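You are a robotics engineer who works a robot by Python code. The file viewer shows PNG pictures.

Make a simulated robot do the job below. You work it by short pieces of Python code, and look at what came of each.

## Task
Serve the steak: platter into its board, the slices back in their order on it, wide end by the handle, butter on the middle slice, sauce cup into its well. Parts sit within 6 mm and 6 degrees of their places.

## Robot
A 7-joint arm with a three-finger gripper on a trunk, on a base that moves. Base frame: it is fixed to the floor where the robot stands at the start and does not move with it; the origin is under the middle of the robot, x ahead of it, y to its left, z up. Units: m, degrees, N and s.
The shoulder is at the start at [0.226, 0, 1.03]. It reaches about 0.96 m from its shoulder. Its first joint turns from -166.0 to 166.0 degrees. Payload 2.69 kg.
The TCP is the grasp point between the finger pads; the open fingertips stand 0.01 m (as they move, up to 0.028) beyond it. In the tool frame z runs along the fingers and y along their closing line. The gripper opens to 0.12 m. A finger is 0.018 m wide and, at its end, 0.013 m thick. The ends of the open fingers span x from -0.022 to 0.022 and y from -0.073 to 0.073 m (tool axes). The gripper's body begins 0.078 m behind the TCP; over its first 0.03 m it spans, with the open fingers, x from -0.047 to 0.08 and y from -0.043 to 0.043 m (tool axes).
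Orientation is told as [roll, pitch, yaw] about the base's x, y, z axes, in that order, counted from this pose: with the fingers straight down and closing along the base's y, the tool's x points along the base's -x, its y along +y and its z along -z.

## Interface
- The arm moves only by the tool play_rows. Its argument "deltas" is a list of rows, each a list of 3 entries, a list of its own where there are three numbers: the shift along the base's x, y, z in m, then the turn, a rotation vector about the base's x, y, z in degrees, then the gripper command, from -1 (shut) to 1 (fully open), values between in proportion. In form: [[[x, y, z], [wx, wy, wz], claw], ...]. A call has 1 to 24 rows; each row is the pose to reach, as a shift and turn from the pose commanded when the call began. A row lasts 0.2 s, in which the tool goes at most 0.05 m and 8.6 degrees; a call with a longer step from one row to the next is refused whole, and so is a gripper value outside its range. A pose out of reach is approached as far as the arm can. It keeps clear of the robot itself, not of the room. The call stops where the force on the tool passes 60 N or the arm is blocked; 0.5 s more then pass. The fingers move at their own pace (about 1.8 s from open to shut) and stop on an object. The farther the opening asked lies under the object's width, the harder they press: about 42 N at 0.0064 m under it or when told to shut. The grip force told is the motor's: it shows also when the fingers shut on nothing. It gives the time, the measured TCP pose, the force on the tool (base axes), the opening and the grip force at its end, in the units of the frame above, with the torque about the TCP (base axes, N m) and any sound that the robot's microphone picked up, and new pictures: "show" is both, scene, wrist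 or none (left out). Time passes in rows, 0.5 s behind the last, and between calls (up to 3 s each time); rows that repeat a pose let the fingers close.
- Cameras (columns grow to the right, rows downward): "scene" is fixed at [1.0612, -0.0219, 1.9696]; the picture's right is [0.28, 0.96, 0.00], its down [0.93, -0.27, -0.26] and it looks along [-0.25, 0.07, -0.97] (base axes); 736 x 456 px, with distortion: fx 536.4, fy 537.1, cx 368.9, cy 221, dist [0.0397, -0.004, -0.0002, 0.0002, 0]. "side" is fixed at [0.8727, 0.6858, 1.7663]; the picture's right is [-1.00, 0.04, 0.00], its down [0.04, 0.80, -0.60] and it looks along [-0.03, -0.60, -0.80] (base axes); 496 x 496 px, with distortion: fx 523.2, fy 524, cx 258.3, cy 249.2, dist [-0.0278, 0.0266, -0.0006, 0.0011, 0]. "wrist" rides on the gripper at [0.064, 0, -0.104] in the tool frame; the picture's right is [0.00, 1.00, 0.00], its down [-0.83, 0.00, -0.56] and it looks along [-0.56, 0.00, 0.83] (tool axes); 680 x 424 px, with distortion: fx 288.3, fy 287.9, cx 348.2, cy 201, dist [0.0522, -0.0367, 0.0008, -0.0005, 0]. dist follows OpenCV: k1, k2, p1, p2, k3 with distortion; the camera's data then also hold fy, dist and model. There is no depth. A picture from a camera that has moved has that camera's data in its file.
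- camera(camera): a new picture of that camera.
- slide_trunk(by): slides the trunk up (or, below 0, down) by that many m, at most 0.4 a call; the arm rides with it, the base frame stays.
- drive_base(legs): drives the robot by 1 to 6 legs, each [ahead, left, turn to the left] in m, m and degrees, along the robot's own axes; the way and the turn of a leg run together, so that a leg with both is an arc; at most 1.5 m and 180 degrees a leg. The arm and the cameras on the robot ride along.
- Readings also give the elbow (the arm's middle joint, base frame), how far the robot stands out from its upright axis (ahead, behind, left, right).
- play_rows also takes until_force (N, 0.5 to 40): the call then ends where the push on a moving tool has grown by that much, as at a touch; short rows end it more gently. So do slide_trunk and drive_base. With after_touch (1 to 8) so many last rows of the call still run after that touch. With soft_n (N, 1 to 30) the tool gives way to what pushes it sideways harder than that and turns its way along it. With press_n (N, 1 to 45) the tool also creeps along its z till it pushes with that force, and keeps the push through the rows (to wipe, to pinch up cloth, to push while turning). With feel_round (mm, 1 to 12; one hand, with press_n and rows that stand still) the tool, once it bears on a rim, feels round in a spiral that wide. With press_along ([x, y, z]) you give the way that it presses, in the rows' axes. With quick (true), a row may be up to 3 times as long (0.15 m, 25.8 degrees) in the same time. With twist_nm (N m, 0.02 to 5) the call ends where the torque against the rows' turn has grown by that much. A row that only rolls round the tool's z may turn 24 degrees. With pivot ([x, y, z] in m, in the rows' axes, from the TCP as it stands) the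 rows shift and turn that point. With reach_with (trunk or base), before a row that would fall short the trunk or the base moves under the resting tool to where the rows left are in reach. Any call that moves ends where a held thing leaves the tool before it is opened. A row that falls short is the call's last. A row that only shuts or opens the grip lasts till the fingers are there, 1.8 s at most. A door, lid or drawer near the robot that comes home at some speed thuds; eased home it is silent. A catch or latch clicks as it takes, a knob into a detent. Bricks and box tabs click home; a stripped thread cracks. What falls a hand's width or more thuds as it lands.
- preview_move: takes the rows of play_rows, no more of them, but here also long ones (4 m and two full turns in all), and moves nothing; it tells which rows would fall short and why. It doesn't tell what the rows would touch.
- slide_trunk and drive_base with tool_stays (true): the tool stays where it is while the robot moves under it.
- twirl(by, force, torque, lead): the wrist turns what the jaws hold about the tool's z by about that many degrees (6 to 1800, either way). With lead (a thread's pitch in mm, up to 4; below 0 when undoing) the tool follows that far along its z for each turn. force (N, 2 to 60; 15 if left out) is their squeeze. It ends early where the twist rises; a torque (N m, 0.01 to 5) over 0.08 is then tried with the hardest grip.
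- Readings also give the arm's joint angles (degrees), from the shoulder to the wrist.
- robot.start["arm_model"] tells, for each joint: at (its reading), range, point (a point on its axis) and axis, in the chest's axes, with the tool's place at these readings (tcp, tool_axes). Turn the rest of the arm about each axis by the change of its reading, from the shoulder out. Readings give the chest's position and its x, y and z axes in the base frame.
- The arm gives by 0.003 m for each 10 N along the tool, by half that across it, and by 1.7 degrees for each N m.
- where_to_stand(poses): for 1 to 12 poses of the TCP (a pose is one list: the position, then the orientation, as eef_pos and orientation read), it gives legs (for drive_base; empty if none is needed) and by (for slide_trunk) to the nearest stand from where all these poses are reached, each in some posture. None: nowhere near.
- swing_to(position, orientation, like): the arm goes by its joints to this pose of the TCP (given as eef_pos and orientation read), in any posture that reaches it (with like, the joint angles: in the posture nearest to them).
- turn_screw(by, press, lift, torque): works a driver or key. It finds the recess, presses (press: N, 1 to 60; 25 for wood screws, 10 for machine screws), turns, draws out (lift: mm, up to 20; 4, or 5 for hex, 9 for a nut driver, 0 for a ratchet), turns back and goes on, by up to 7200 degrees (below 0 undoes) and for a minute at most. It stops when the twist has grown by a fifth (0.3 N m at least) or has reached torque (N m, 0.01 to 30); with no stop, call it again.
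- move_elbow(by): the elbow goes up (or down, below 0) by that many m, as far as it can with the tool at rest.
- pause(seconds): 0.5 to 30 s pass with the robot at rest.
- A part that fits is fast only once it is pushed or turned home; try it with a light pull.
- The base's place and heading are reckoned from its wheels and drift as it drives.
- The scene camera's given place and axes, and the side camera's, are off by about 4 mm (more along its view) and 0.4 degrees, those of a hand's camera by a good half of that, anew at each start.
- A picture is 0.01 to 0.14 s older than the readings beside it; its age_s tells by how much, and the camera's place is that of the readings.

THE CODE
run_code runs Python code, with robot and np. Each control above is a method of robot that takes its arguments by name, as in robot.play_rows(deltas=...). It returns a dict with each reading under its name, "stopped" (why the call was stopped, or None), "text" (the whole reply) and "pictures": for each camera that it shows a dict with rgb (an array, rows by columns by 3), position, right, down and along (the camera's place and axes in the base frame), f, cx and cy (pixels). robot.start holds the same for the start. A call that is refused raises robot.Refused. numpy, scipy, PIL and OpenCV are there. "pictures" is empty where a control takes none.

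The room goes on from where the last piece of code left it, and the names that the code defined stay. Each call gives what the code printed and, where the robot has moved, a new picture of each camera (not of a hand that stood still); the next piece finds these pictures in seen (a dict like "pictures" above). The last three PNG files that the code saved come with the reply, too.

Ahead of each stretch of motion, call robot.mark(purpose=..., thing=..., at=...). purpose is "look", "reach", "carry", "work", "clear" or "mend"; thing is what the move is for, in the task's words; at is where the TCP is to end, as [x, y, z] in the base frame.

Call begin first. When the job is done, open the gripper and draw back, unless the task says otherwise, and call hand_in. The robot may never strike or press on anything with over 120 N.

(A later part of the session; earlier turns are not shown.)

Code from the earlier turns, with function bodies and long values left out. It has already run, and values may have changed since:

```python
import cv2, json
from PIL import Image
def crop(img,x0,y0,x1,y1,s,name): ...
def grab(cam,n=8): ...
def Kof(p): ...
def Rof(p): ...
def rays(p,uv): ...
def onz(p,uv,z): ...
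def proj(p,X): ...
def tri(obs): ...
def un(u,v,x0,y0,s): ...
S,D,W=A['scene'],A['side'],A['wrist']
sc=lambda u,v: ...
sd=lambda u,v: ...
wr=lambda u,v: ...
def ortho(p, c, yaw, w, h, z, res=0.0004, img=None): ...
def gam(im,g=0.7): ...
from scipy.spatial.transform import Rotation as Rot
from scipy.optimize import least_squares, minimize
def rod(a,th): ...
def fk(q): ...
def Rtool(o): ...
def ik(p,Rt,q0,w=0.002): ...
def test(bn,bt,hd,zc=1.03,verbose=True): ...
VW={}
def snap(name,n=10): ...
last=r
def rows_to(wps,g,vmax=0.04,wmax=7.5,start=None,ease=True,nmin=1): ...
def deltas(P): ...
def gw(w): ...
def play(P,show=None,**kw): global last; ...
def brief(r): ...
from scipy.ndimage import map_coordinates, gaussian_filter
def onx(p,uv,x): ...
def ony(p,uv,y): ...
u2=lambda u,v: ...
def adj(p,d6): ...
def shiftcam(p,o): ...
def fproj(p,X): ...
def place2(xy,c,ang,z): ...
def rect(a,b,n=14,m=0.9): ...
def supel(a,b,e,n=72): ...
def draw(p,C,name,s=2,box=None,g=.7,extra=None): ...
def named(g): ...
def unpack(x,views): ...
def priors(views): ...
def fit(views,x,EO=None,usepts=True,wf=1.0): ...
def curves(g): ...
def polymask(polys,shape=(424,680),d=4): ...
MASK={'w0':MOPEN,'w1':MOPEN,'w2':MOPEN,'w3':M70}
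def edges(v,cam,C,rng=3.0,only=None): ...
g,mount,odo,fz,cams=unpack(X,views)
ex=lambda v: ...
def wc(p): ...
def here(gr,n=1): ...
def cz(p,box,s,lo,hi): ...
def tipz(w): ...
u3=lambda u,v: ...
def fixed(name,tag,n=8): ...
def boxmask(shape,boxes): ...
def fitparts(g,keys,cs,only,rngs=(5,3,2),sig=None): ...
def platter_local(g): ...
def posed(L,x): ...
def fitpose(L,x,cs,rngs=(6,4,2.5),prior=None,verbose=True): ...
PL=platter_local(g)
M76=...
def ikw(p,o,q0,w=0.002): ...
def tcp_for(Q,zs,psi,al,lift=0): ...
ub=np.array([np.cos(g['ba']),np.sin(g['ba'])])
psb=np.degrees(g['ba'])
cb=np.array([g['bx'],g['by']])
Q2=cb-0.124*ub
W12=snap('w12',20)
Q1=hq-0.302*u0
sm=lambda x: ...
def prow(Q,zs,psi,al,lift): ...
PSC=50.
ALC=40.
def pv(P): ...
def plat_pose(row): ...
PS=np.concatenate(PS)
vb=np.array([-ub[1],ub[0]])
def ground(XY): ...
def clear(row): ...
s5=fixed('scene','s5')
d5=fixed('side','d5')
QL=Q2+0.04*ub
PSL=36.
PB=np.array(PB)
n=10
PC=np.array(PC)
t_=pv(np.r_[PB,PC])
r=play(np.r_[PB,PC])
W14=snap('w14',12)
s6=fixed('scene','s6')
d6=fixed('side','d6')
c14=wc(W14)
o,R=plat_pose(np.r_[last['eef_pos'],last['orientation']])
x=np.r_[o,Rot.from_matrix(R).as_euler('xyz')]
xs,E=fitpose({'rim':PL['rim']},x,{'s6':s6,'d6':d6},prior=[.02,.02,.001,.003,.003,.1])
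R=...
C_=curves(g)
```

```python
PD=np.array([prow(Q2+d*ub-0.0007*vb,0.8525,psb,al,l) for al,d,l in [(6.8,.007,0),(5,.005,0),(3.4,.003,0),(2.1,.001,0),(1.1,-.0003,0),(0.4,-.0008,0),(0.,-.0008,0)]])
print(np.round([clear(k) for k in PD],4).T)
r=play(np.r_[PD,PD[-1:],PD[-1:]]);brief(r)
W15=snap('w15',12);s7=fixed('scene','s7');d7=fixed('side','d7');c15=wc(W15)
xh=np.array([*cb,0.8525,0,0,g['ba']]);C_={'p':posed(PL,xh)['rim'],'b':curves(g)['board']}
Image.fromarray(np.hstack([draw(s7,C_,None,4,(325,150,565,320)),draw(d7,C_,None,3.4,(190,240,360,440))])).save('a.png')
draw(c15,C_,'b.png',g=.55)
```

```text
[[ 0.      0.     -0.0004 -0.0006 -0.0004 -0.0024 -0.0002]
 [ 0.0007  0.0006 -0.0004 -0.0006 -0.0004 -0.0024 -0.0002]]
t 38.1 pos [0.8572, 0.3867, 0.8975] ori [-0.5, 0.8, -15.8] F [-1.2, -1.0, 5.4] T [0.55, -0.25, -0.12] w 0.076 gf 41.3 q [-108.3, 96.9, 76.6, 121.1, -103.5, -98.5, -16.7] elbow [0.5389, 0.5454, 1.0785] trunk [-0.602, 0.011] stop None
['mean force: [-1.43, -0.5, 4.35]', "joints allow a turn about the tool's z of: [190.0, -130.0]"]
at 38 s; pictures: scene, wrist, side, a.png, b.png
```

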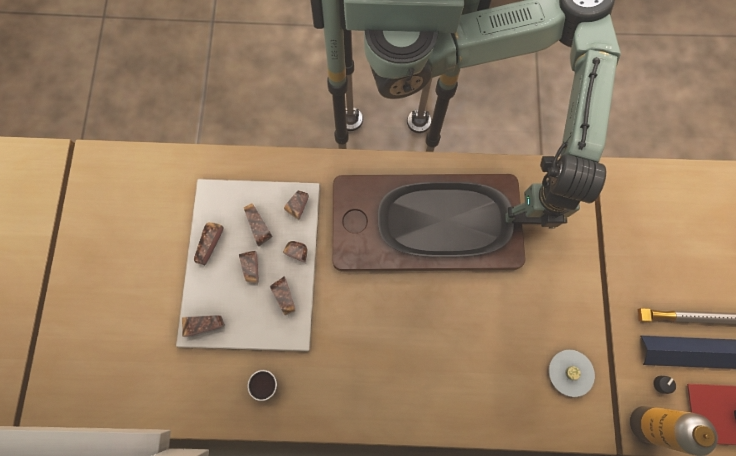

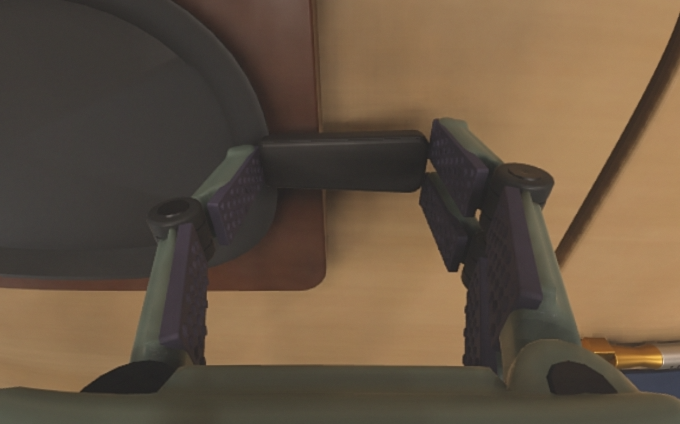

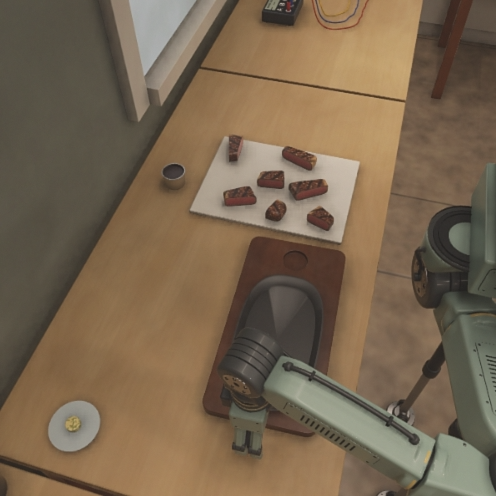

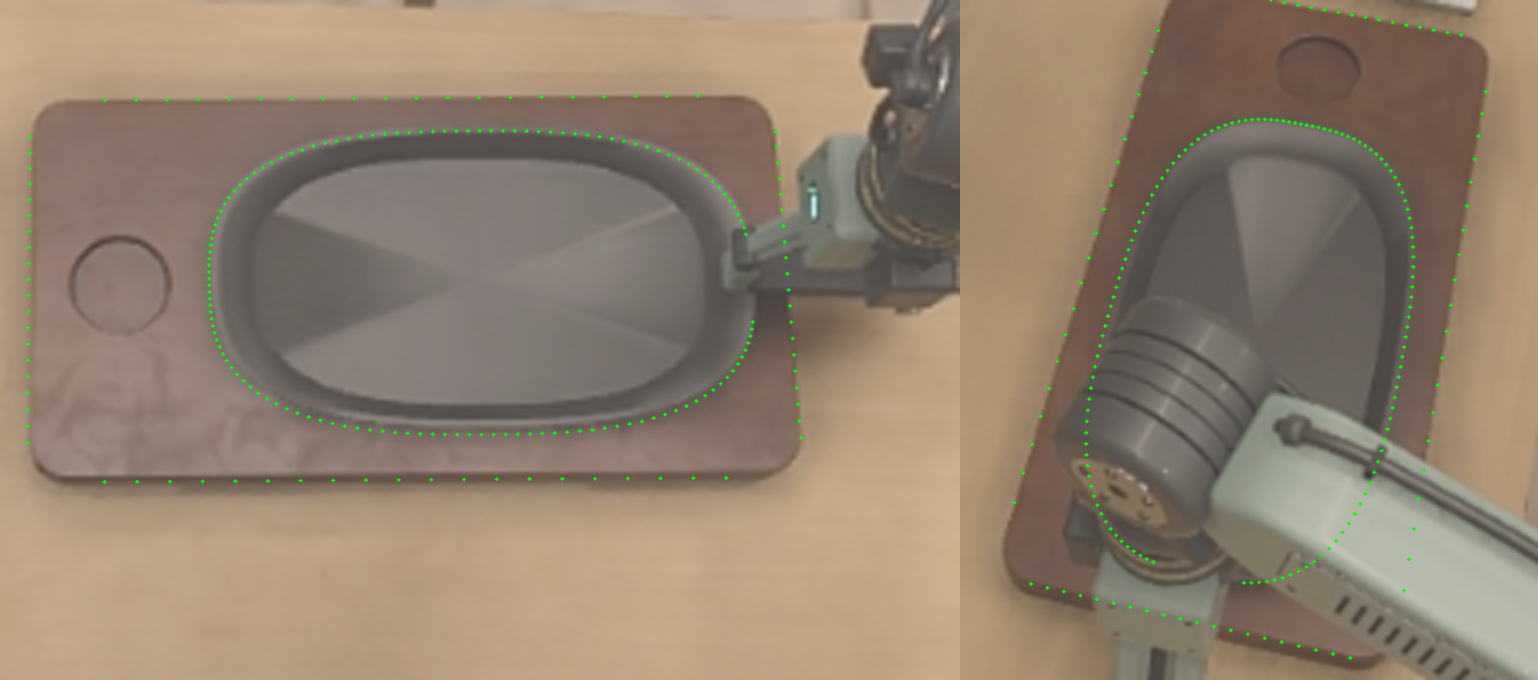

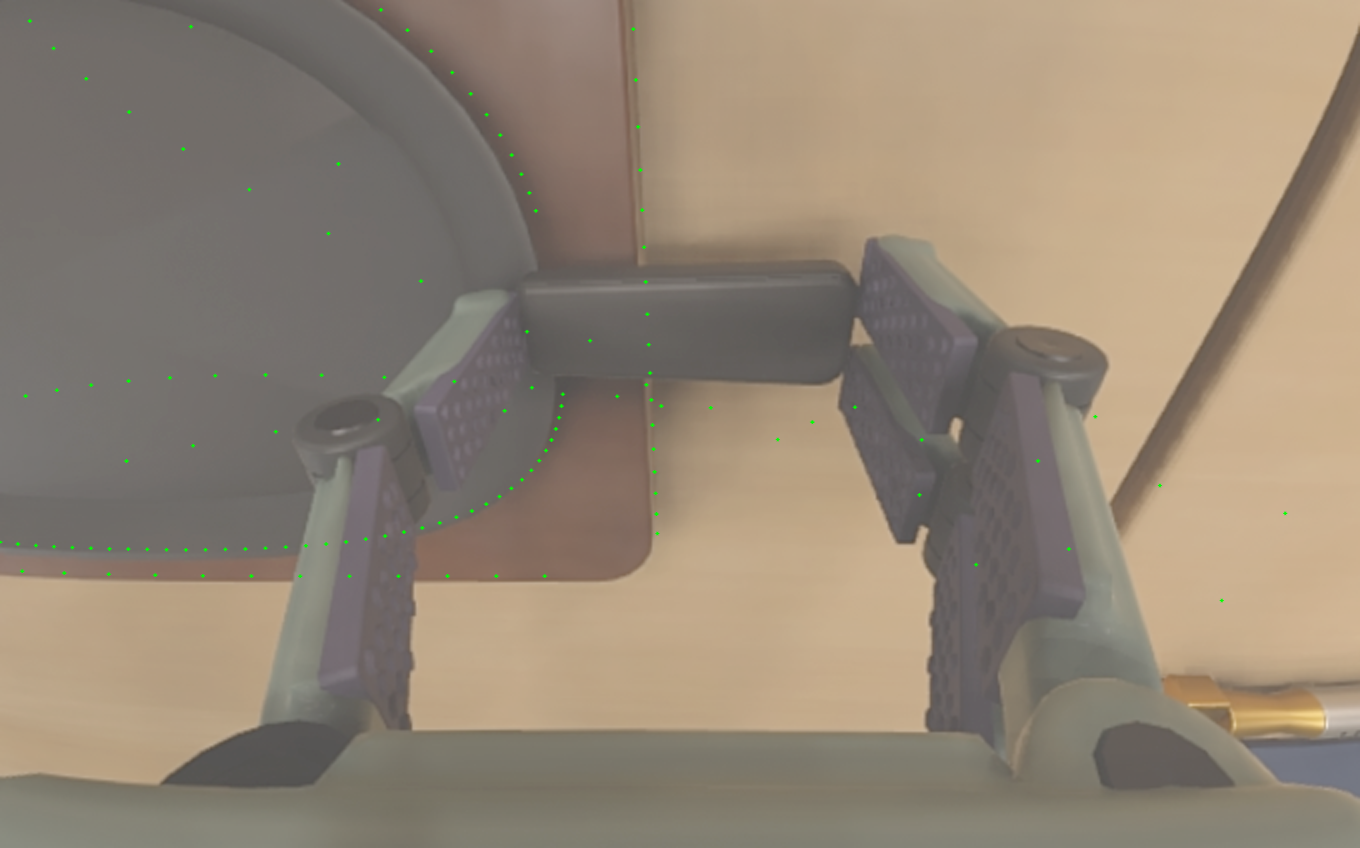

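```python
from scipy.spatial import ConvexHull
ZC=0.8494
im,bk,fw=ortho(S,[0.787,-0.2],-17.9,0.32,0.40,0.868,0.0003)
def o2w(px,z=0.868):
    X_=np.r_[bk(*px),0.868];uv=proj(S,X_);return onz(cams['scene'],uv,z)[:2]
# inner slices: FW, LW, LN, FN  (fat/lean corner of wide-side / narrow-side cut)
INIT={'B':[(450,295),(582,572),(670,495),(510,258)],'C':[(130,1197),(400,1125),(370,1053),(110,1075)],
'D':[(865,1005),(775,775),(683,852),(797,1040)],'E':[(596,825),(562,603),(448,632),(515,820)],'F':[(848,368),(905,180),(830,152),(738,288)],
# ends: chain from fat corner round the outside to lean corner
'A':[(312,440),(265,415),(222,408),(192,425),(175,500),(158,590),(141,675),(160,700),(205,715)],
'G':[(755,607),(765,575),(785,542),(820,525),(860,531),(895,545),(918,580),(921,630),(915,672)]}
def shape0(k):
    P=np.array([o2w(p) for p in INIT[k]]);return np.r_[P.ravel(),[0.0005,0.0005]] if len(P)==4 else P.ravel()
def outline(x):
    """points and inset directions (per unit inset)"""
    if len(x)==10:
        FW,LW,LN,FN=x[:8].reshape(4,2);un_=lambda v:v/np.linalg.norm(v)
        dW=un_(LW-FW);dN=un_(LN-FN);m=un_(dW+dN)
        return np.array([FW,LW,(LW+LN)/2+m*x[8],LN,FN,(FW+FN)/2-m*x[9]]),np.array([dW,-dW,-m,-dN,dN,m])
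    P=x.reshape(-1,2);c=P.mean(0);T=np.gradient(P,axis=0);N=np.c_[T[:,1],-T[:,0]];N/=np.linalg.norm(N,axis=1,keepdims=True)
    N*=np.sign(((c-P)*N).sum(1))[:,None];d=(P[-1]-P[0])/np.linalg.norm(P[-1]-P[0]);N[0]=d;N[-1]=-d
    return P,N
def cloud(x,H,rt,rb,z0=ZC):
    P,N=outline(x);out=[]
    for a in (0,.4,.8,1.2,np.pi/2):
        out.append(np.c_[P+N*rt*(1-np.cos(a)),np.full(len(P),z0+H-rt+rt*np.sin(a))])
        out.append(np.c_[P+N*rb*(1-np.cos(a)),np.full(len(P),z0+rb-rb*np.sin(a))])
    return np.concatenate(out)
def hull(cam,X_):
    uv=fproj(cam,X_);h=ConvexHull(uv);return uv[h.vertices],h.equations
def sdist(eq,U): return (U@eq[:,:2].T+eq[:,2]).max(1)
def sil_edges(img,poly,rng,step=2.0,mask=None,others=(),thr=6,ch=np.array([0,.35,.65]),bgmin=None):
    I=img@ch;Q=np.r_[poly,poly[:1]];L=np.r_[0,np.cumsum(np.linalg.norm(np.diff(Q,axis=0),axis=1))]
    s=np.arange(0,L[-1],step);at=lambda s:np.c_[np.interp(s%L[-1],L,Q[:,0]),np.interp(s%L[-1],L,Q[:,1])]
    U=at(s);T=at(s+1)-at(s-1);N=np.c_[T[:,1],-T[:,0]];N/=np.linalg.norm(N,axis=1,keepdims=True);N*=np.sign(((U-poly.mean(0))*N).sum(1))[:,None]
    ss=np.arange(-rng,rng+.01,.25);out=[]
    for u,n in zip(U,N):
        if not(3<u[0]<I.shape[1]-4 and 3<u[1]<I.shape[0]-4):continue
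        if mask is not None and mask[int(u[1]),int(u[0])]:continue
        if any(sdist(e,u[None])[0]<2.5 for e in others):continue
        q=u+ss[:,None]*n;f=lambda q:map_coordinates(I,[q[:,1],q[:,0]],order=1)
        pr=f(q+.5*n)-f(q-.5*n);j=np.argmax(pr)
        if j in(0,len(ss)-1) or pr[j]<thr:continue
        if bgmin is not None and not bgmin(np.array([map_coordinates(img[...,c],(q[j]+2.5*n)[::-1,None],order=1)[0] for c in range(3)])):continue
        w=np.clip(pr-0.6*pr[j],0,None)*(np.abs(ss-ss[j])<1.6);out.append(u+n*(w@ss/w.sum()))
    return np.array(out).reshape(-1,2)
KS=list('ABCDEFG');SH={k:shape0(k) for k in KS};HP=np.array([0.025,0.007,0.005])
white=lambda c:c[2]>0.78*c[0]
def fit_slices(SH,HP,SC,keys,rngs=(4,3,2),bias=None,free_cam=True):
    SH=dict(SH);vs=list(SC)
    cam_d={v:np.zeros(3) for v in vs}
    for rng in rngs:
        E={}
        for v in vs:
            Hs={k:hull(SC[v],cloud(SH[k],*HP)) for k in keys}
            img=gaussian_filter(VW[v]['f32'],(.4,.4,0))
            for k in keys:
                U=sil_edges(img,Hs[k][0]+cam_d[v][:2],rng,1.5,MASK.get(v),[Hs[j][1] for j in keys if j!=k],bgmin=white)
                if len(U)>4:E[v,k]=U
        x0=np.concatenate([SH[k] for k in keys]+[HP]+[cam_d[v] for v in vs]);ofs=np.cumsum([0]+[len(SH[k]) for k in keys])
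        nS=ofs[-1];rows=[];r0=0
        def f(x):
            hp=x[nS:nS+3];cd=x[nS+3:].reshape(-1,3);cl={k:cloud(x[ofs[i]:ofs[i+1]],*hp) for i,k in enumerate(keys)}
            res=[]
            for (v,k),U in E.items():
                d=cd[vs.index(v)];res.append((sdist(hull(SC[v],cl[k])[1],U-d[:2])-d[2])/0.35)
            res.append((x[:nS+3]-x0[:nS+3])/0.004);res.append((cd/[0.5,0.5,0.3]).ravel())
            return np.concatenate(res)
        nres=sum(len(U) for U in E.values());Sp=np.zeros((nres+len(x0),len(x0)),bool)
        for (v,k),U in E.items():
            i=keys.index(k);j=vs.index(v);Sp[r0:r0+len(U),ofs[i]:ofs[i+1]]=1;Sp[r0:r0+len(U),nS:nS+3]=1;Sp[r0:r0+len(U),nS+3+3*j:nS+6+3*j]=1;r0+=len(U)
        Sp[nres:]=np.eye(len(x0),dtype=bool)
        s=least_squares(f,x0,jac_sparsity=Sp,x_scale=np.r_[np.full(nS+3,.001),np.full(3*len(vs),.5)],loss='soft_l1',diff_step=None,max_nfev=25)
        for i,k in enumerate(keys):SH[k]=s.x[ofs[i]:ofs[i+1]]
        HP=s.x[nS:nS+3];cam_d={v:s.x[nS+3+3*j:nS+6+3*j] for j,v in enumerate(vs)}
    print('HP',HP,cam_d,'rms',np.sqrt(np.mean(s.fun[:nres]**2))*.35)
    return SH,HP,E,cam_d
SC={v:cams[v] for v in ['scene','side','w0','w1','w2']}
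import time;t0=time.time()
SH,HP,E,cam_d=fit_slices(SH,HP,SC,KS);print(time.time()-t0)
def describe(SH):
    for k in KS:
        x=SH[k]
        if len(x)==10:
            FW,LW,LN,FN=x[:8].reshape(4,2);a=lambda v:np.degrees(np.arctan2(v[1],v[0]))
            print(k,'wide face %.1f narrow face %.1f fat end %.1f lean end %.1f wedge %.1f bulge %.1f %.1f'%(1e3*np.linalg.norm(FW-LW),1e3*np.linalg.norm(FN-LN),1e3*np.linalg.norm(FW-FN),1e3*np.linalg.norm(LW-LN),(a(FW-LW)-a(FN-LN)+180)%360-180,x[8]*1e3,x[9]*1e3))
        else: P=x.reshape(-1,2);print(k,'face %.1f'%(1e3*np.linalg.norm(P[0]-P[-1])))
describe(SH)
def drawsl(cam,SH,HP,box,s,keys=KS,name=None,g_=.8):
    im=draw(cam,{},None,s,box,g=g_)
    for k in keys:
        P=hull(cam,cloud(SH[k],*HP))[0];cv2.polylines(im,[np.round(((P-box[:2]+.5)*s-.5)*8).astype(np.int32)],True,(0,255,0),1,cv2.LINE_AA,3)
    if name:Image.fromarray(im).save(name)
    return im
drawsl(cams['scene'],SH,HP,(170,180,325,350),6,name='a.png');drawsl(cams['w1'],SH,HP,(215,100,430,315),5,name='b.png');drawsl(cams['w2'],SH,HP,(80,65,340,355),4,name='c.png');
```

```text
HP [0.031  0.0095 0.0098] {'scene': array([ 0.4418, -0.6997, -0.0975]), 'side': array([ 0.0413, -0.0901, -0.1816]), 'w0': array([-0.0531,  0.5015, -0.3063]), 'w1': array([ 0.0261, -0.0023, -0.1566]), 'w2': array([-0.5238,  0.2816, -0.2418])} rms 0.26793423155841833
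23.323503255844116
A face 89.5
B wide face 88.9 narrow face 83.1 fat end 20.2 lean end 35.8 wedge -10.1 bulge 0.6 -0.1
C wide face 82.6 narrow face 75.4 fat end 39.9 lean end 21.5 wedge 13.9 bulge -0.4 -0.0
D wide face 74.8 narrow face 66.5 fat end 22.1 lean end 35.9 wedge -10.6 bulge 0.4 -0.1
E wide face 66.5 narrow face 59.0 fat end 22.4 lean end 34.3 wedge -11.8 bulge 0.8 -0.1
F wide face 59.2 narrow face 50.9 fat end 37.2 lean end 21.3 wedge 16.6 bulge 0.2 1.1
G face 50.8
at 38 s; pictures: a.png, b.png, c.png
```

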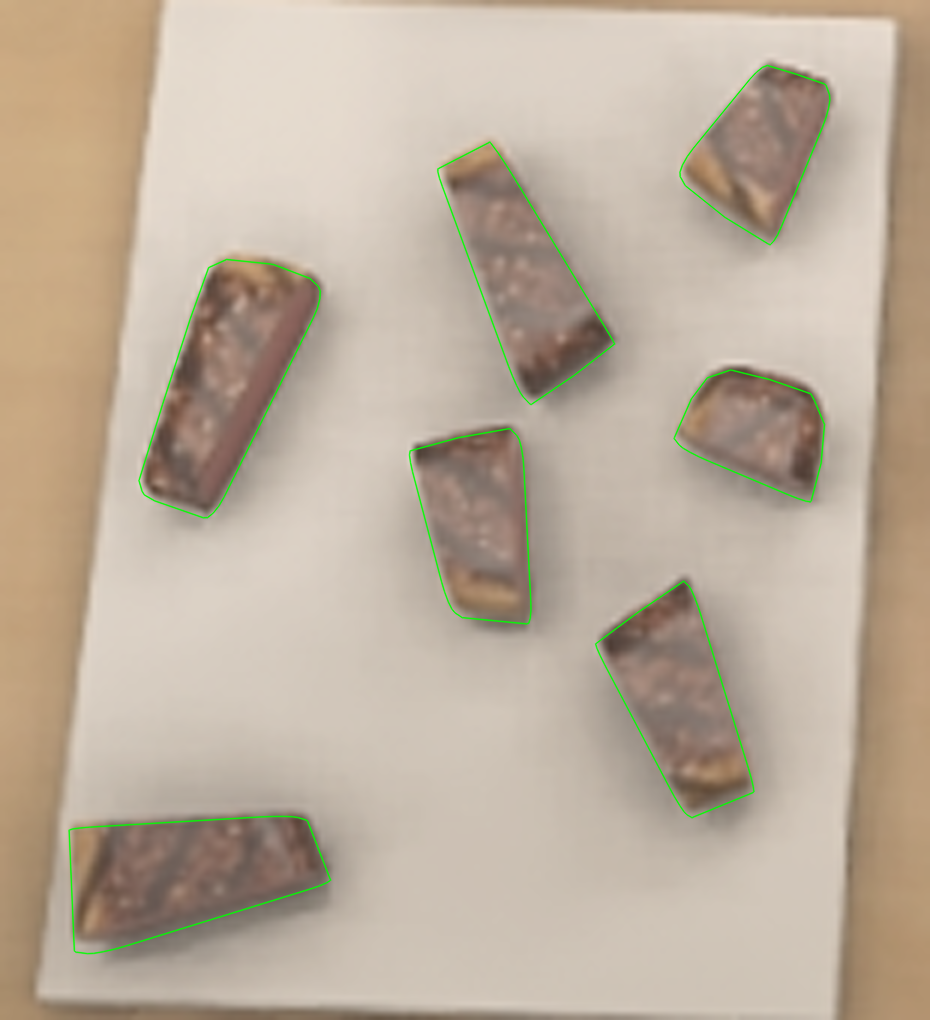

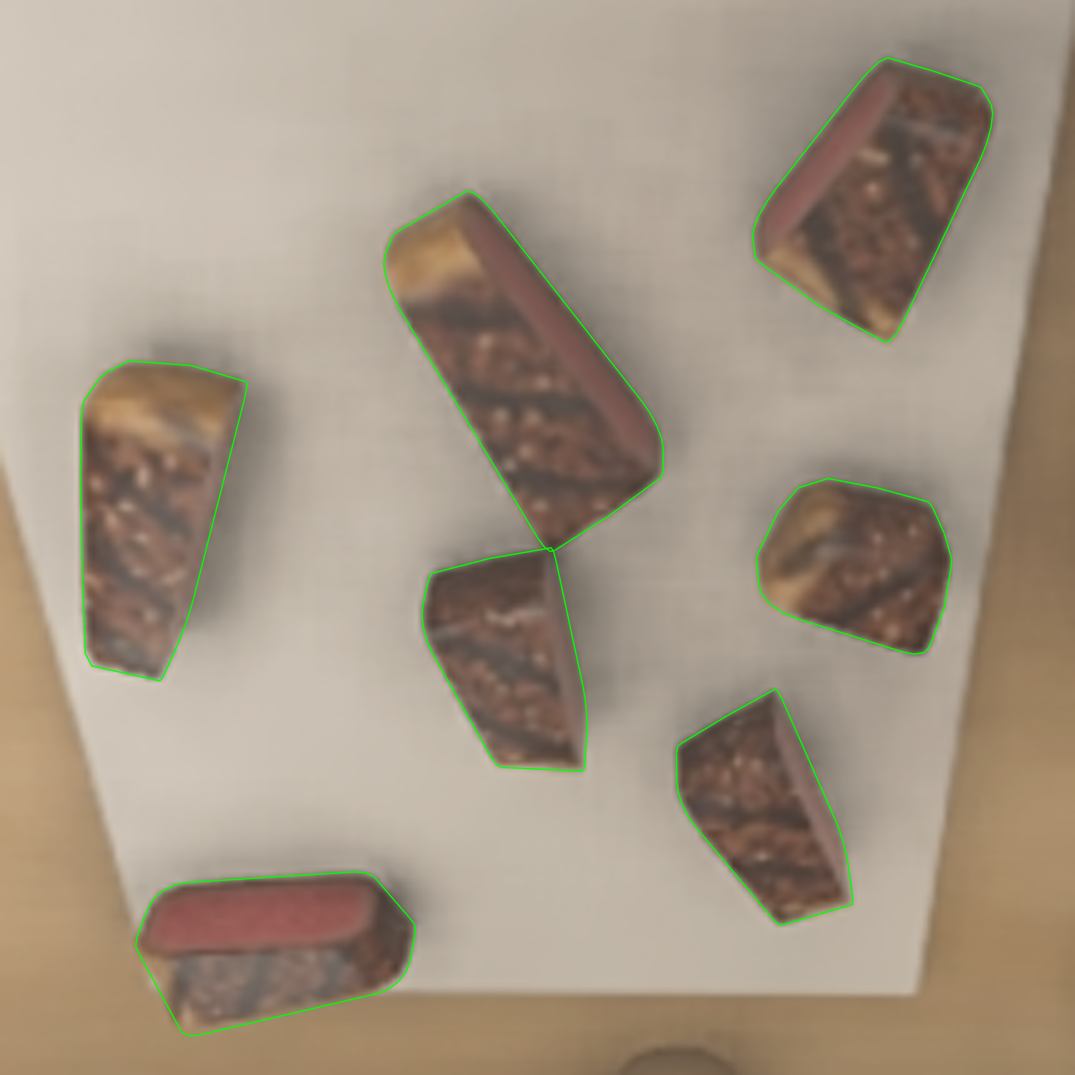

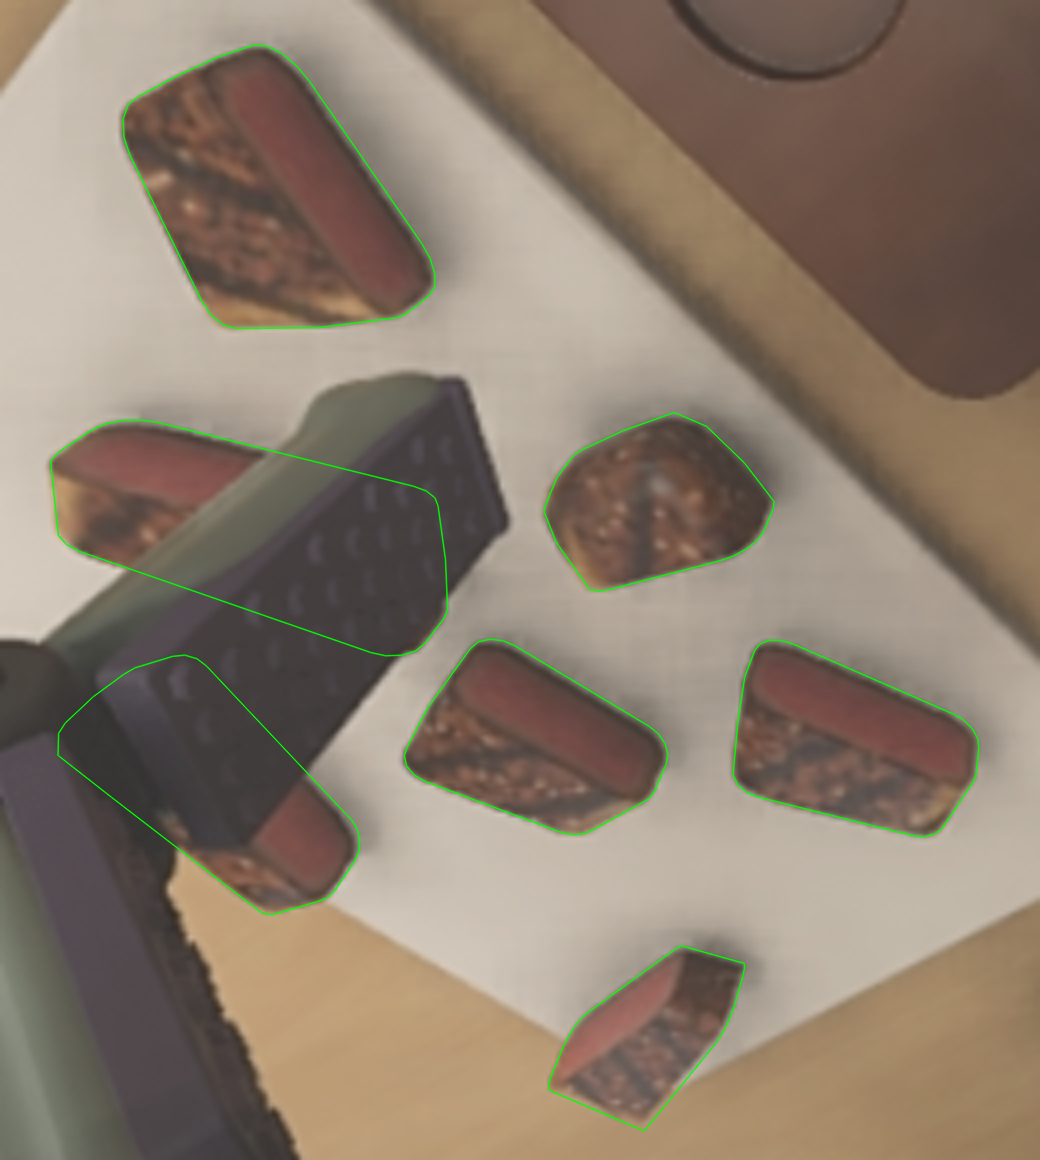

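```python
white=lambda c:(c[2]>0.78*c[0]) or (c[1]>0.72*c[0] and c[0]>110)
SH,HP,E,cam_d=fit_slices(SH,HP,SC,KS,rngs=(3,2));describe(SH)
def R2(a): return np.array([[np.cos(a),-np.sin(a)],[np.sin(a),np.cos(a)]])
def faces(k,x):
    if len(x)==10:
        FW,LW,LN,FN=x[:8].reshape(4,2);return (FW,LW),(FN,LN)
    P=x.reshape(-1,2)
    return (None,(P[0],P[-1])) if k=='A' else ((P[0],P[-1]),None)
def xf(x,a,t):
    y=x.copy();n=8 if len(x)==10 else len(x);y[:n]=(x[:n].reshape(-1,2)@R2(a).T+t).ravel();return y
ang=lambda v:np.arctan2(v[1],v[0])
def assemble(SH):
    T={'A':(0.,np.zeros(2))};AS={'A':SH['A']}
    for p,k in zip(KS[:-1],KS[1:]):
        F0,L0=faces(p,AS[p])[1];F1,L1=faces(k,SH[k])[0]
        a=ang(F0-L0)-ang(F1-L1);t=(F0+L0)/2-R2(a)@((F1+L1)/2);T[k]=(a,t);AS[k]=xf(SH[k],a,t)
    mids=np.array([sum(faces(k,AS[k])[1])/2 for k in KS[:-1]])
    u,s,vt=np.linalg.svd(mids-mids.mean(0));d=vt[0]*np.sign(vt[0]@(mids[0]-mids[-1]))
    a0=-ang(d);allp=np.concatenate([outline(AS[k])[0] for k in KS])@R2(a0).T
    t0=-np.array([(allp[:,0].max()+allp[:,0].min())/2,(mids@R2(a0).T)[:,1].mean()])
    for k in KS:T[k]=(T[k][0]+a0,R2(a0)@T[k][1]+t0);AS[k]=xf(SH[k],*T[k])
    return AS,T
AS,TT=assemble(SH)
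for k in KS[:-1]:
    F,L=faces(k,AS[k])[1];print(k,'cut mid',(F+L)/2*1e3,'angle',np.degrees(ang(F-L))+90,F*1e3,L*1e3)
allp=np.concatenate([outline(AS[k])[0] for k in KS]);print(allp.min(0),allp.max(0))
def mosaic(cam,z,res=0.0002):
    w,h=1300,640;U,V=np.meshgrid((np.arange(w)-w/2)*res,-(np.arange(h)-h/2)*res);out=np.full((h,w,3),60,np.uint8)
    for k in KS:
        m=np.zeros((h,w),np.uint8);P=outline(AS[k])[0];cv2.fillPoly(m,[np.round(np.c_[P[:,0]/res+w/2,-P[:,1]/res+h/2]).astype(np.int32)],1)
        a,t=TT[k];XY=(np.c_[U.ravel(),V.ravel()]-t)@R2(a);uv=fproj(cam,np.c_[XY,np.full(len(XY),z)])+cam_d[cam['tag']][:2]
        I=cv2.remap(gam(cam['rgb'],.7),uv[:,0].reshape(h,w).astype(np.float32),uv[:,1].reshape(h,w).astype(np.float32),cv2.INTER_CUBIC);out[m>0]=I[m>0]
    return out
for v in SC:SC[v]['tag']=v
Image.fromarray(np.vstack([mosaic(SC['w1'],ZC+HP[0]-.001),mosaic(SC['side'],ZC+HP[0]-.001)])).save('a.png')
```

```text
HP [0.0313 0.0096 0.0101] {'scene': array([ 0.6324, -0.862 , -0.2547]), 'side': array([ 0.1666,  0.1235, -0.349 ]), 'w0': array([ 0.2051,  0.2826, -0.4895]), 'w1': array([ 0.2528, -0.3915, -0.4422]), 'w2': array([-0.5789, -0.2073, -0.5933])} rms 0.289654797692534
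A face 90.1
B wide face 89.6 narrow face 83.7 fat end 20.7 lean end 36.6 wedge -10.2 bulge 0.8 -0.1
C wide face 83.2 narrow face 75.7 fat end 38.6 lean end 22.1 wedge 12.4 bulge -0.4 -0.0
D wide face 75.7 narrow face 67.2 fat end 22.8 lean end 36.7 wedge -10.5 bulge 0.4 -0.1
E wide face 67.4 narrow face 59.8 fat end 23.1 lean end 35.0 wedge -11.7 bulge 0.9 -0.1
F wide face 59.7 narrow face 51.4 fat end 37.8 lean end 21.8 wedge 16.6 bulge 0.3 1.2
G face 51.3
A cut mid [75.0662  0.5802] angle -9.341415308662448 [ 67.7502 -43.894 ] [82.3821 45.0544]
B cut mid [46.4994 -0.8161] angle 0.8231232043448244 [ 47.1003 -42.6451] [45.8984 41.0128]
C cut mid [16.5024 -0.0324] angle -11.578984166069759 [  8.9076 -37.1003] [24.0972 37.0355]
D cut mid [-13.0401  -0.0565] angle -1.0791763791157933 [-13.6733 -33.6684] [-12.407   33.5554]
E cut mid [-41.7103   0.5872] angle 10.614697381031448 [-36.2067 -28.7795] [-47.214  29.954]
F cut mid [-71.2022  -0.2625] angle -6.00010971681759 [-73.8882 -25.8167] [-68.5163  25.2917]
[-0.1041 -0.0463] [0.1041 0.0451]
at 38 s; pictures: a.png
```

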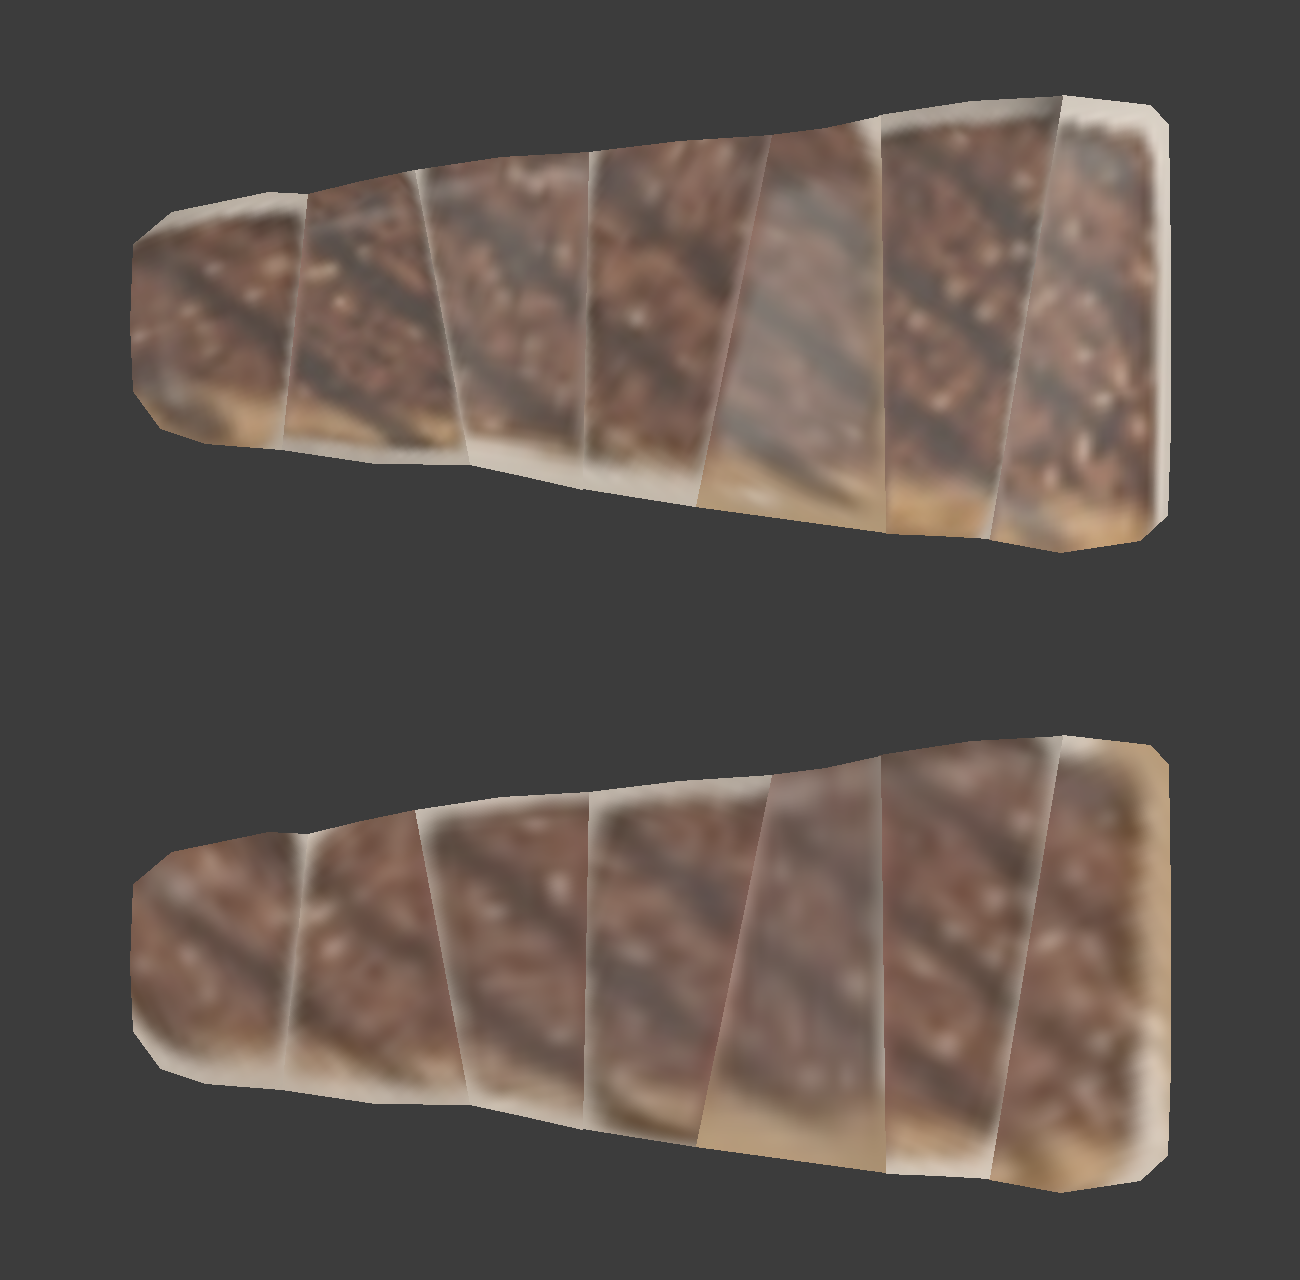

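```python
from matplotlib.path import Path as MPath
def pdist(P,Q):
    """signed gap between convex polygons (separating axis; lower bound)"""
    best=-1
    for A_,B_ in((P,Q),(Q,P)):
        eq=ConvexHull(A_).equations;best=max(best,(B_@eq[:,:2].T+eq[:,2]).min(0).max())
    return best
def fingers(c,yaw,w):
    a=np.radians(yaw);ex=-np.array([np.cos(a),np.sin(a)]);ey=np.array([-np.sin(a),np.cos(a)])
    box=lambda x0,x1,y0,y1:np.array([c+ex*x+ey*y for x,y in[(x0,y0),(x1,y0),(x1,y1),(x0,y1)]])
    return box(-.022,.022,w/2,w/2+.014),box(-.009,.009,-w/2-.014,-w/2)
def grasp(k,x,side,s):
    """pair flat on the fat/lean end (or cut face); s: shift of the hand towards the wide side"""
    P=outline(x)[0]
    if len(x)==10:
        FW,LW,LN,FN=x[:8].reshape(4,2);a,b=(FN,FW) if side=='fat' else (LN,LW)
    elif side=='cut': a,b=P[0],P[-1]
    else: a,b=ENDS[k][side](P)
    d=(b-a)/np.linalg.norm(b-a);m=(a+b)/2;ey=np.array([-d[1],d[0]]);ey*=np.sign(ey@(m-P.mean(0)))
    Q=np.concatenate([np.linspace(P[i],P[(i+1)%len(P)],60) for i in range(len(P))]);xx=(Q-m)@d-s;yy=(Q-m)@ey
    y1=yy[(np.abs(xx)>.004)&(np.abs(xx)<.022)].max();j=np.where(np.abs(xx)<.009)[0];j=j[np.argmin(yy[j])];y0=yy[j]
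    return dict(c=m+d*s+ey*(y0+y1)/2,yaw=np.degrees(ang(ey))-90,w=y1-y0,xc=xx[j],span=((a-m)@d-s,(b-m)@d-s))
ENDS={'A':{'fat':lambda P:(P[0],P[2]),'lean':lambda P:(P[-1],P[-2])}}
pc=cb.copy();pang=g['ba']
def to_plate(k,dv=0): return xf(AS[k],pang,pc+R2(pang)@np.array([-0.0008,dv]))
def platz(XY):
    d=(XY-pc)@R2(pang);f=np.linspace(0,1.2,61);z=np.zeros(len(d))
    for ff in f[::-1]:
        ins=(np.abs(d[:,0]/(0.120+0.021*ff))**2.8+np.abs(d[:,1]/(0.0665+0.0135*ff))**2.8)<1;z[ins]=0.012*min(ff,1)
    return z
order=list('GFEDCBA')
for i,k in enumerate(order):
    for side in (['cut'] if k=='G' else ['fat','lean']):
        for s in (-0.009,-0.006,-0.003,0,0.003):
            G1=grasp(k,SH[k],side,s);G2=grasp(k,to_plate(k),side,s)
            c1=min([pdist(f,outline(SH[j])[0]) for f in fingers(G1['c'],G1['yaw'],G1['w']+.008) for j in order[i+1:]]+[1])
            c2=[pdist(f,outline(to_plate(order[i-1]))[0]) for f in fingers(G2['c'],G2['yaw'],G2['w'])] if i else [1,1]
            zz=platz(np.concatenate(fingers(G2['c'],G2['yaw'],G2['w']+.008))).max()
            print(k,side,'s%.0f w %.1f yaw %.0f->%.0f contact x %.1f span %.1f %.1f | pick clear %.1f place clear %.1f %.1f wall %.1f'%(s*1e3,G1['w']*1e3,G1['yaw'],G2['yaw'],G1['xc']*1e3,G1['span'][0]*1e3,G1['span'][1]*1e3,c1*1e3,c2[0]*1e3,c2[1]*1e3,zz*1e3))
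```

```text
Traceback (most recent call last):
  File "code38", line 2, in <module>
    from matplotlib.path import Path as MPath
ModuleNotFoundError: No module named 'matplotlib'
at 38 s; pictures: none, as the robot has not moved
```

```python
def pdist(P,Q):
    best=-1
    for A_,B_ in((P,Q),(Q,P)):
        eq=ConvexHull(A_).equations;best=max(best,(B_@eq[:,:2].T+eq[:,2]).min(0).max())
    return best
def fingers(c,yaw,w):
    a=np.radians(yaw);ex=-np.array([np.cos(a),np.sin(a)]);ey=np.array([-np.sin(a),np.cos(a)])
    box=lambda x0,x1,y0,y1:np.array([c+ex*x+ey*y for x,y in[(x0,y0),(x1,y0),(x1,y1),(x0,y1)]])
    return box(-.022,.022,w/2,w/2+.014),box(-.009,.009,-w/2-.014,-w/2)
def grasp(k,x,side,s):
    P=outline(x)[0]
    if len(x)==10:
        FW,LW,LN,FN=x[:8].reshape(4,2);a,b=(FN,FW) if side=='fat' else (LN,LW)
    elif side=='cut': a,b=P[0],P[-1]
    else: a,b=ENDS[k][side](P)
    d=(b-a)/np.linalg.norm(b-a);m=(a+b)/2;ey=np.array([-d[1],d[0]]);ey*=np.sign(ey@(m-P.mean(0)))
    Q=np.concatenate([np.linspace(P[i],P[(i+1)%len(P)],60) for i in range(len(P))]);xx=(Q-m)@d-s;yy=(Q-m)@ey
    y1=yy[(np.abs(xx)>.004)&(np.abs(xx)<.022)].max();j=np.where(np.abs(xx)<.009)[0];j=j[np.argmin(yy[j])];y0=yy[j]
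    return dict(c=m+d*s+ey*(y0+y1)/2,yaw=np.degrees(ang(ey))-90,w=y1-y0,xc=xx[j],span=((a-m)@d-s,(b-m)@d-s))
ENDS={'A':{'fat':lambda P:(P[0],P[2]),'lean':lambda P:(P[-1],P[-2])}}
pc=cb.copy();pang=g['ba']
def to_plate(k,dv=0): return xf(AS[k],pang,pc+R2(pang)@np.array([-0.0008,dv]))
def platz(XY):
    d=(XY-pc)@R2(pang);f=np.linspace(0,1.2,61);z=np.full(len(d),0.012)
    for ff in f[::-1]:
        ins=(np.abs(d[:,0]/(0.120+0.021*ff))**2.8+np.abs(d[:,1]/(0.0665+0.0135*ff))**2.8)<1;z[ins]=0.012*min(ff,1)
    return z
order=list('GFEDCBA')
for i,k in enumerate(order):
    for side in (['cut'] if k=='G' else ['fat','lean']):
        for s in (-0.009,-0.006,-0.003,0,0.003):
            G1=grasp(k,SH[k],side,s);G2=grasp(k,to_plate(k),side,s)
            c1=min([pdist(f,outline(SH[j])[0]) for f in fingers(G1['c'],G1['yaw'],G1['w']+.008) for j in order[i+1:]]+[1])
            c2=[pdist(f,outline(to_plate(order[i-1]))[0]) for f in fingers(G2['c'],G2['yaw'],G2['w'])] if i else [1,1]
            zz=platz(np.concatenate(fingers(G2['c'],G2['yaw'],G2['w']+.008))).max()
            print(k,side,'s%.0f w %.1f yaw %.0f->%.0f contact x %.1f span %.1f %.1f | pick clear %.1f place clear %.1f %.1f wall %.1f'%(s*1e3,G1['w']*1e3,G1['yaw'],G2['yaw'],G1['xc']*1e3,G1['span'][0]*1e3,G1['span'][1]*1e3,c1*1e3,c2[0]*1e3,c2[1]*1e3,zz*1e3))
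print(AS['A'].reshape(-1,2),AS['G'].reshape(-1,2))
```

```text
G cut s-9 w 32.9 yaw -129->-21 contact x 8.7 span -16.6 34.6 | pick clear 24.9 place clear 1000.0 1000.0 wall 2.9
G cut s-6 w 33.1 yaw -129->-21 contact x 9.0 span -19.6 31.6 | pick clear 24.9 place clear 1000.0 1000.0 wall 2.6
G cut s-3 w 33.2 yaw -129->-21 contact x 9.0 span -22.6 28.6 | pick clear 24.9 place clear 1000.0 1000.0 wall 2.6
G cut s0 w 33.4 yaw -129->-21 contact x 9.0 span -25.6 25.6 | pick clear 24.9 place clear 1000.0 1000.0 wall 2.4
G cut s3 w 33.6 yaw -129->-21 contact x 8.9 span -28.6 22.6 | pick clear 24.9 place clear 1000.0 1000.0 wall 2.4
F fat s-9 w 58.0 yaw -141->-110 contact x 9.0 span -9.9 27.9 | pick clear 27.4 place clear 1.2 5.4 wall 0.0
F fat s-6 w 58.8 yaw -141->-110 contact x 9.0 span -12.9 24.9 | pick clear 28.5 place clear 1.2 6.3 wall 0.0
F fat s-3 w 58.9 yaw -141->-110 contact x 6.3 span -15.9 21.9 | pick clear 29.7 place clear 1.2 6.4 wall 0.0
F fat s0 w 58.6 yaw -141->-110 contact x 3.3 span -18.9 18.9 | pick clear 31.1 place clear 1.0 8.5 wall 0.0
F fat s3 w 58.8 yaw -141->-110 contact x 0.3 span -21.9 15.9 | pick clear 32.0 place clear 1.2 11.5 wall 0.0
F lean s-9 w 57.8 yaw 56->87 contact x 8.8 span -1.9 19.9 | pick clear 34.7 place clear -1.9 11.4 wall 0.0
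F lean s-6 w 58.5 yaw 56->87 contact x 8.9 span -4.9 16.9 | pick clear 36.0 place clear -1.8 14.4 wall 0.0
F lean s-3 w 59.1 yaw 56->87 contact x 8.7 span -7.9 13.9 | pick clear 37.4 place clear -1.9 17.5 wall 0.0
F lean s0 w 59.8 yaw 56->87 contact x 8.8 span -10.9 10.9 | pick clear 38.7 place clear -1.9 20.6 wall 0.0
F lean s3 w 59.9 yaw 56->87 contact x 6.1 span -13.9 7.9 | pick clear 40.6 place clear -1.8 23.4 wall 0.0
E fat s-9 w 66.0 yaw -111->-118 contact x 7.3 span -2.5 20.5 | pick clear -2.6 place clear -3.9 19.9 wall 0.0
E fat s-6 w 66.0 yaw -111->-118 contact x 4.3 span -5.5 17.5 | pick clear -5.3 place clear -3.3 22.6 wall 0.0
E fat s-3 w 66.0 yaw -111->-118 contact x 1.3 span -8.5 14.5 | pick clear -7.4 place clear -2.7 25.4 wall 0.0
E fat s0 w 66.0 yaw -111->-118 contact x -1.7 span -11.5 11.5 | pick clear -7.4 place clear -2.1 28.1 wall 0.0
E fat s3 w 66.0 yaw -111->-118 contact x -4.7 span -14.5 8.5 | pick clear -7.4 place clear -1.5 30.9 wall 0.0
E lean s-9 w 64.6 yaw 87->81 contact x 8.9 span -8.5 26.5 | pick clear 8.6 place clear 0.9 4.1 wall 0.0
E lean s-6 w 65.6 yaw 87->81 contact x 8.9 span -11.5 23.5 | pick clear 5.7 place clear 0.9 5.1 wall 0.0
E lean s-3 w 66.5 yaw 87->81 contact x 8.9 span -14.5 20.5 | pick clear 2.7 place clear 0.8 6.1 wall 0.0
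E lean s0 w 67.4 yaw 87->81 contact x 8.8 span -17.5 17.5 | pick clear -0.2 place clear 0.7 7.2 wall 0.0
E lean s3 w 67.7 yaw 87->81 contact x 6.2 span -20.5 14.5 | pick clear -3.2 place clear 0.8 7.3 wall 0.0
D fat s-9 w 72.1 yaw -84->-114 contact x 8.8 span -2.4 20.4 | pick clear 66.4 place clear -0.1 5.4 wall 0.0
D fat s-6 w 72.8 yaw -84->-114 contact x 8.9 span -5.4 17.4 | pick clear 65.7 place clear -0.1 6.1 wall 0.0
D fat s-3 w 73.5 yaw -84->-114 contact x 8.9 span -8.4 14.4 | pick clear 65.1 place clear -0.1 9.2 wall 0.0
D fat s0 w 74.2 yaw -84->-114 contact x 8.9 span -11.4 11.4 | pick clear 64.4 place clear -0.1 12.2 wall 0.0
D fat s3 w 74.9 yaw -84->-114 contact x 8.9 span -14.4 8.4 | pick clear 64.1 place clear -0.1 15.3 wall 0.0
D lean s-9 w 72.8 yaw -250->80 contact x 5.1 span -9.3 27.3 | pick clear 67.4 place clear -0.2 8.6 wall 0.0
D lean s-6 w 72.8 yaw -250->80 contact x 2.1 span -12.3 24.3 | pick clear 67.3 place clear -0.0 11.6 wall 0.0
D lean s-3 w 72.8 yaw -250->80 contact x -0.9 span -15.3 21.3 | pick clear 67.3 place clear 0.1 14.6 wall 0.0
D lean s0 w 72.7 yaw -250->80 contact x -3.9 span -18.3 18.3 | pick clear 67.3 place clear 0.1 17.5 wall 0.0
D lean s3 w 72.8 yaw -250->80 contact x -6.9 span -21.3 15.3 | pick clear 67.1 place clear 0.3 20.5 wall 0.0
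C fat s-9 w 79.8 yaw -189->-113 contact x 8.9 span -10.3 28.3 | pick clear 102.8 place clear -0.0 4.2 wall 0.0
C fat s-6 w 80.9 yaw -189->-113 contact x 8.9 span -13.3 25.3 | pick clear 105.5 place clear -0.0 5.3 wall 0.0
C fat s-3 w 81.9 yaw -189->-113 contact x 9.0 span -16.3 22.3 | pick clear 108.2 place clear -0.0 6.4 wall 0.0
C fat s0 w 82.2 yaw -189->-113 contact x 6.7 span -19.3 19.3 | pick clear 110.9 place clear -0.0 6.7 wall 0.0
C fat s3 w 82.2 yaw -189->-113 contact x 3.7 span -22.3 16.3 | pick clear 113.6 place clear 0.3 8.4 wall 0.0
C lean s-9 w 82.2 yaw 9->84 contact x 7.2 span -2.1 20.1 | pick clear 91.9 place clear -1.9 23.3 wall 0.0
C lean s-6 w 82.2 yaw 9->84 contact x 4.2 span -5.1 17.1 | pick clear 94.9 place clear -1.7 26.1 wall 0.0
C lean s-3 w 82.2 yaw 9->84 contact x 1.2 span -8.1 14.1 | pick clear 97.9 place clear -1.4 28.9 wall 0.0
C lean s0 w 82.2 yaw 9->84 contact x -1.8 span -11.1 11.1 | pick clear 100.9 place clear -1.1 31.7 wall 0.0
C lean s3 w 82.2 yaw 9->84 contact x -4.8 span -14.1 8.1 | pick clear 102.3 place clear -0.8 34.5 wall 0.0
B fat s-9 w 86.5 yaw -257->-108 contact x 8.8 span -1.4 19.4 | pick clear 53.6 place clear 0.3 3.3 wall 0.7
B fat s-6 w 87.1 yaw -257->-108 contact x 8.9 span -4.4 16.4 | pick clear 51.2 place clear 0.3 3.9 wall 1.2
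B fat s-3 w 87.4 yaw -257->-108 contact x 8.9 span -7.4 13.4 | pick clear 48.9 place clear 0.3 4.2 wall 1.9
B fat s0 w 87.7 yaw -257->-108 contact x 8.7 span -10.4 10.4 | pick clear 46.5 place clear 0.3 6.8 wall 2.6
B fat s3 w 88.1 yaw -257->-108 contact x 8.8 span -13.4 7.4 | pick clear 44.1 place clear 0.3 9.8 wall 3.6
B lean s-9 w 87.3 yaw -68->80 contact x 3.7 span -9.3 27.3 | pick clear 52.5 place clear 1.1 8.0 wall 2.6
B lean s-6 w 87.3 yaw -68->80 contact x 0.7 span -12.3 24.3 | pick clear 49.5 place clear 1.1 11.0 wall 3.6
B lean s-3 w 87.2 yaw -68->80 contact x -2.3 span -15.3 21.3 | pick clear 46.5 place clear 1.0 14.0 wall 4.3
B lean s0 w 87.1 yaw -68->80 contact x -5.3 span -18.3 18.3 | pick clear 43.5 place clear 0.9 17.0 wall 5.0
B lean s3 w 87.2 yaw -68->80 contact x -8.3 span -21.3 15.3 | pick clear 40.5 place clear 1.0 20.0 wall 6.2
A fat s-9 w 91.4 yaw 61->-106 contact x 8.2 span -6.2 24.2 | pick clear 1000.0 place clear 2.6 0.3 wall 8.6
A fat s-6 w 91.4 yaw 61->-106 contact x 5.2 span -9.2 21.2 | pick clear 1000.0 place clear 2.6 0.3 wall 9.6
A fat s-3 w 91.0 yaw 61->-106 contact x 2.2 span -12.2 18.2 | pick clear 1000.0 place clear 2.3 0.3 wall 10.3
A fat s0 w 90.8 yaw 61->-106 contact x -0.8 span -15.2 15.2 | pick clear 1000.0 place clear 2.1 0.3 wall 11.0
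A fat s3 w 91.3 yaw 61->-106 contact x -3.8 span -18.2 12.2 | pick clear 1000.0 place clear 2.6 0.3 wall 12.0
A lean s-9 w 90.8 yaw -126->68 contact x 8.8 span 0.1 17.9 | pick clear 1000.0 place clear 0.3 0.7 wall 9.4
A lean s-6 w 90.8 yaw -126->68 contact x 7.0 span -2.9 14.9 | pick clear 1000.0 place clear 0.3 1.0 wall 10.1
A lean s-3 w 90.8 yaw -126->68 contact x 4.0 span -5.9 11.9 | pick clear 1000.0 place clear 0.3 1.4 wall 11.0
A lean s0 w 90.8 yaw -126->68 contact x 1.0 span -8.9 8.9 | pick clear 1000.0 place clear 0.3 4.4 wall 11.8
A lean s3 w 90.8 yaw -126->68 contact x -2.0 span -11.9 5.9 | pick clear 1000.0 place clear 0.3 7.4 wall 12.0
[[ 0.0678 -0.0439]
 [ 0.082  -0.0463]
 [ 0.0981 -0.044 ]
 [ 0.1035 -0.039 ]
 [ 0.104  -0.0216]
 [ 0.1041  0.0125]
 [ 0.1035  0.0392]
 [ 0.1     0.0431]
 [ 0.0824  0.0451]] [[-0.0739 -0.0258]
 [-0.0889 -0.0247]
 [-0.0979 -0.0217]
 [-0.1034 -0.0142]
 [-0.1041 -0.0009]
 [-0.1034  0.0151]
 [-0.0958  0.0215]
 [-0.0763  0.0257]
 [-0.0685  0.0252]]
at 38 s; pictures: none, as the robot has not moved
```

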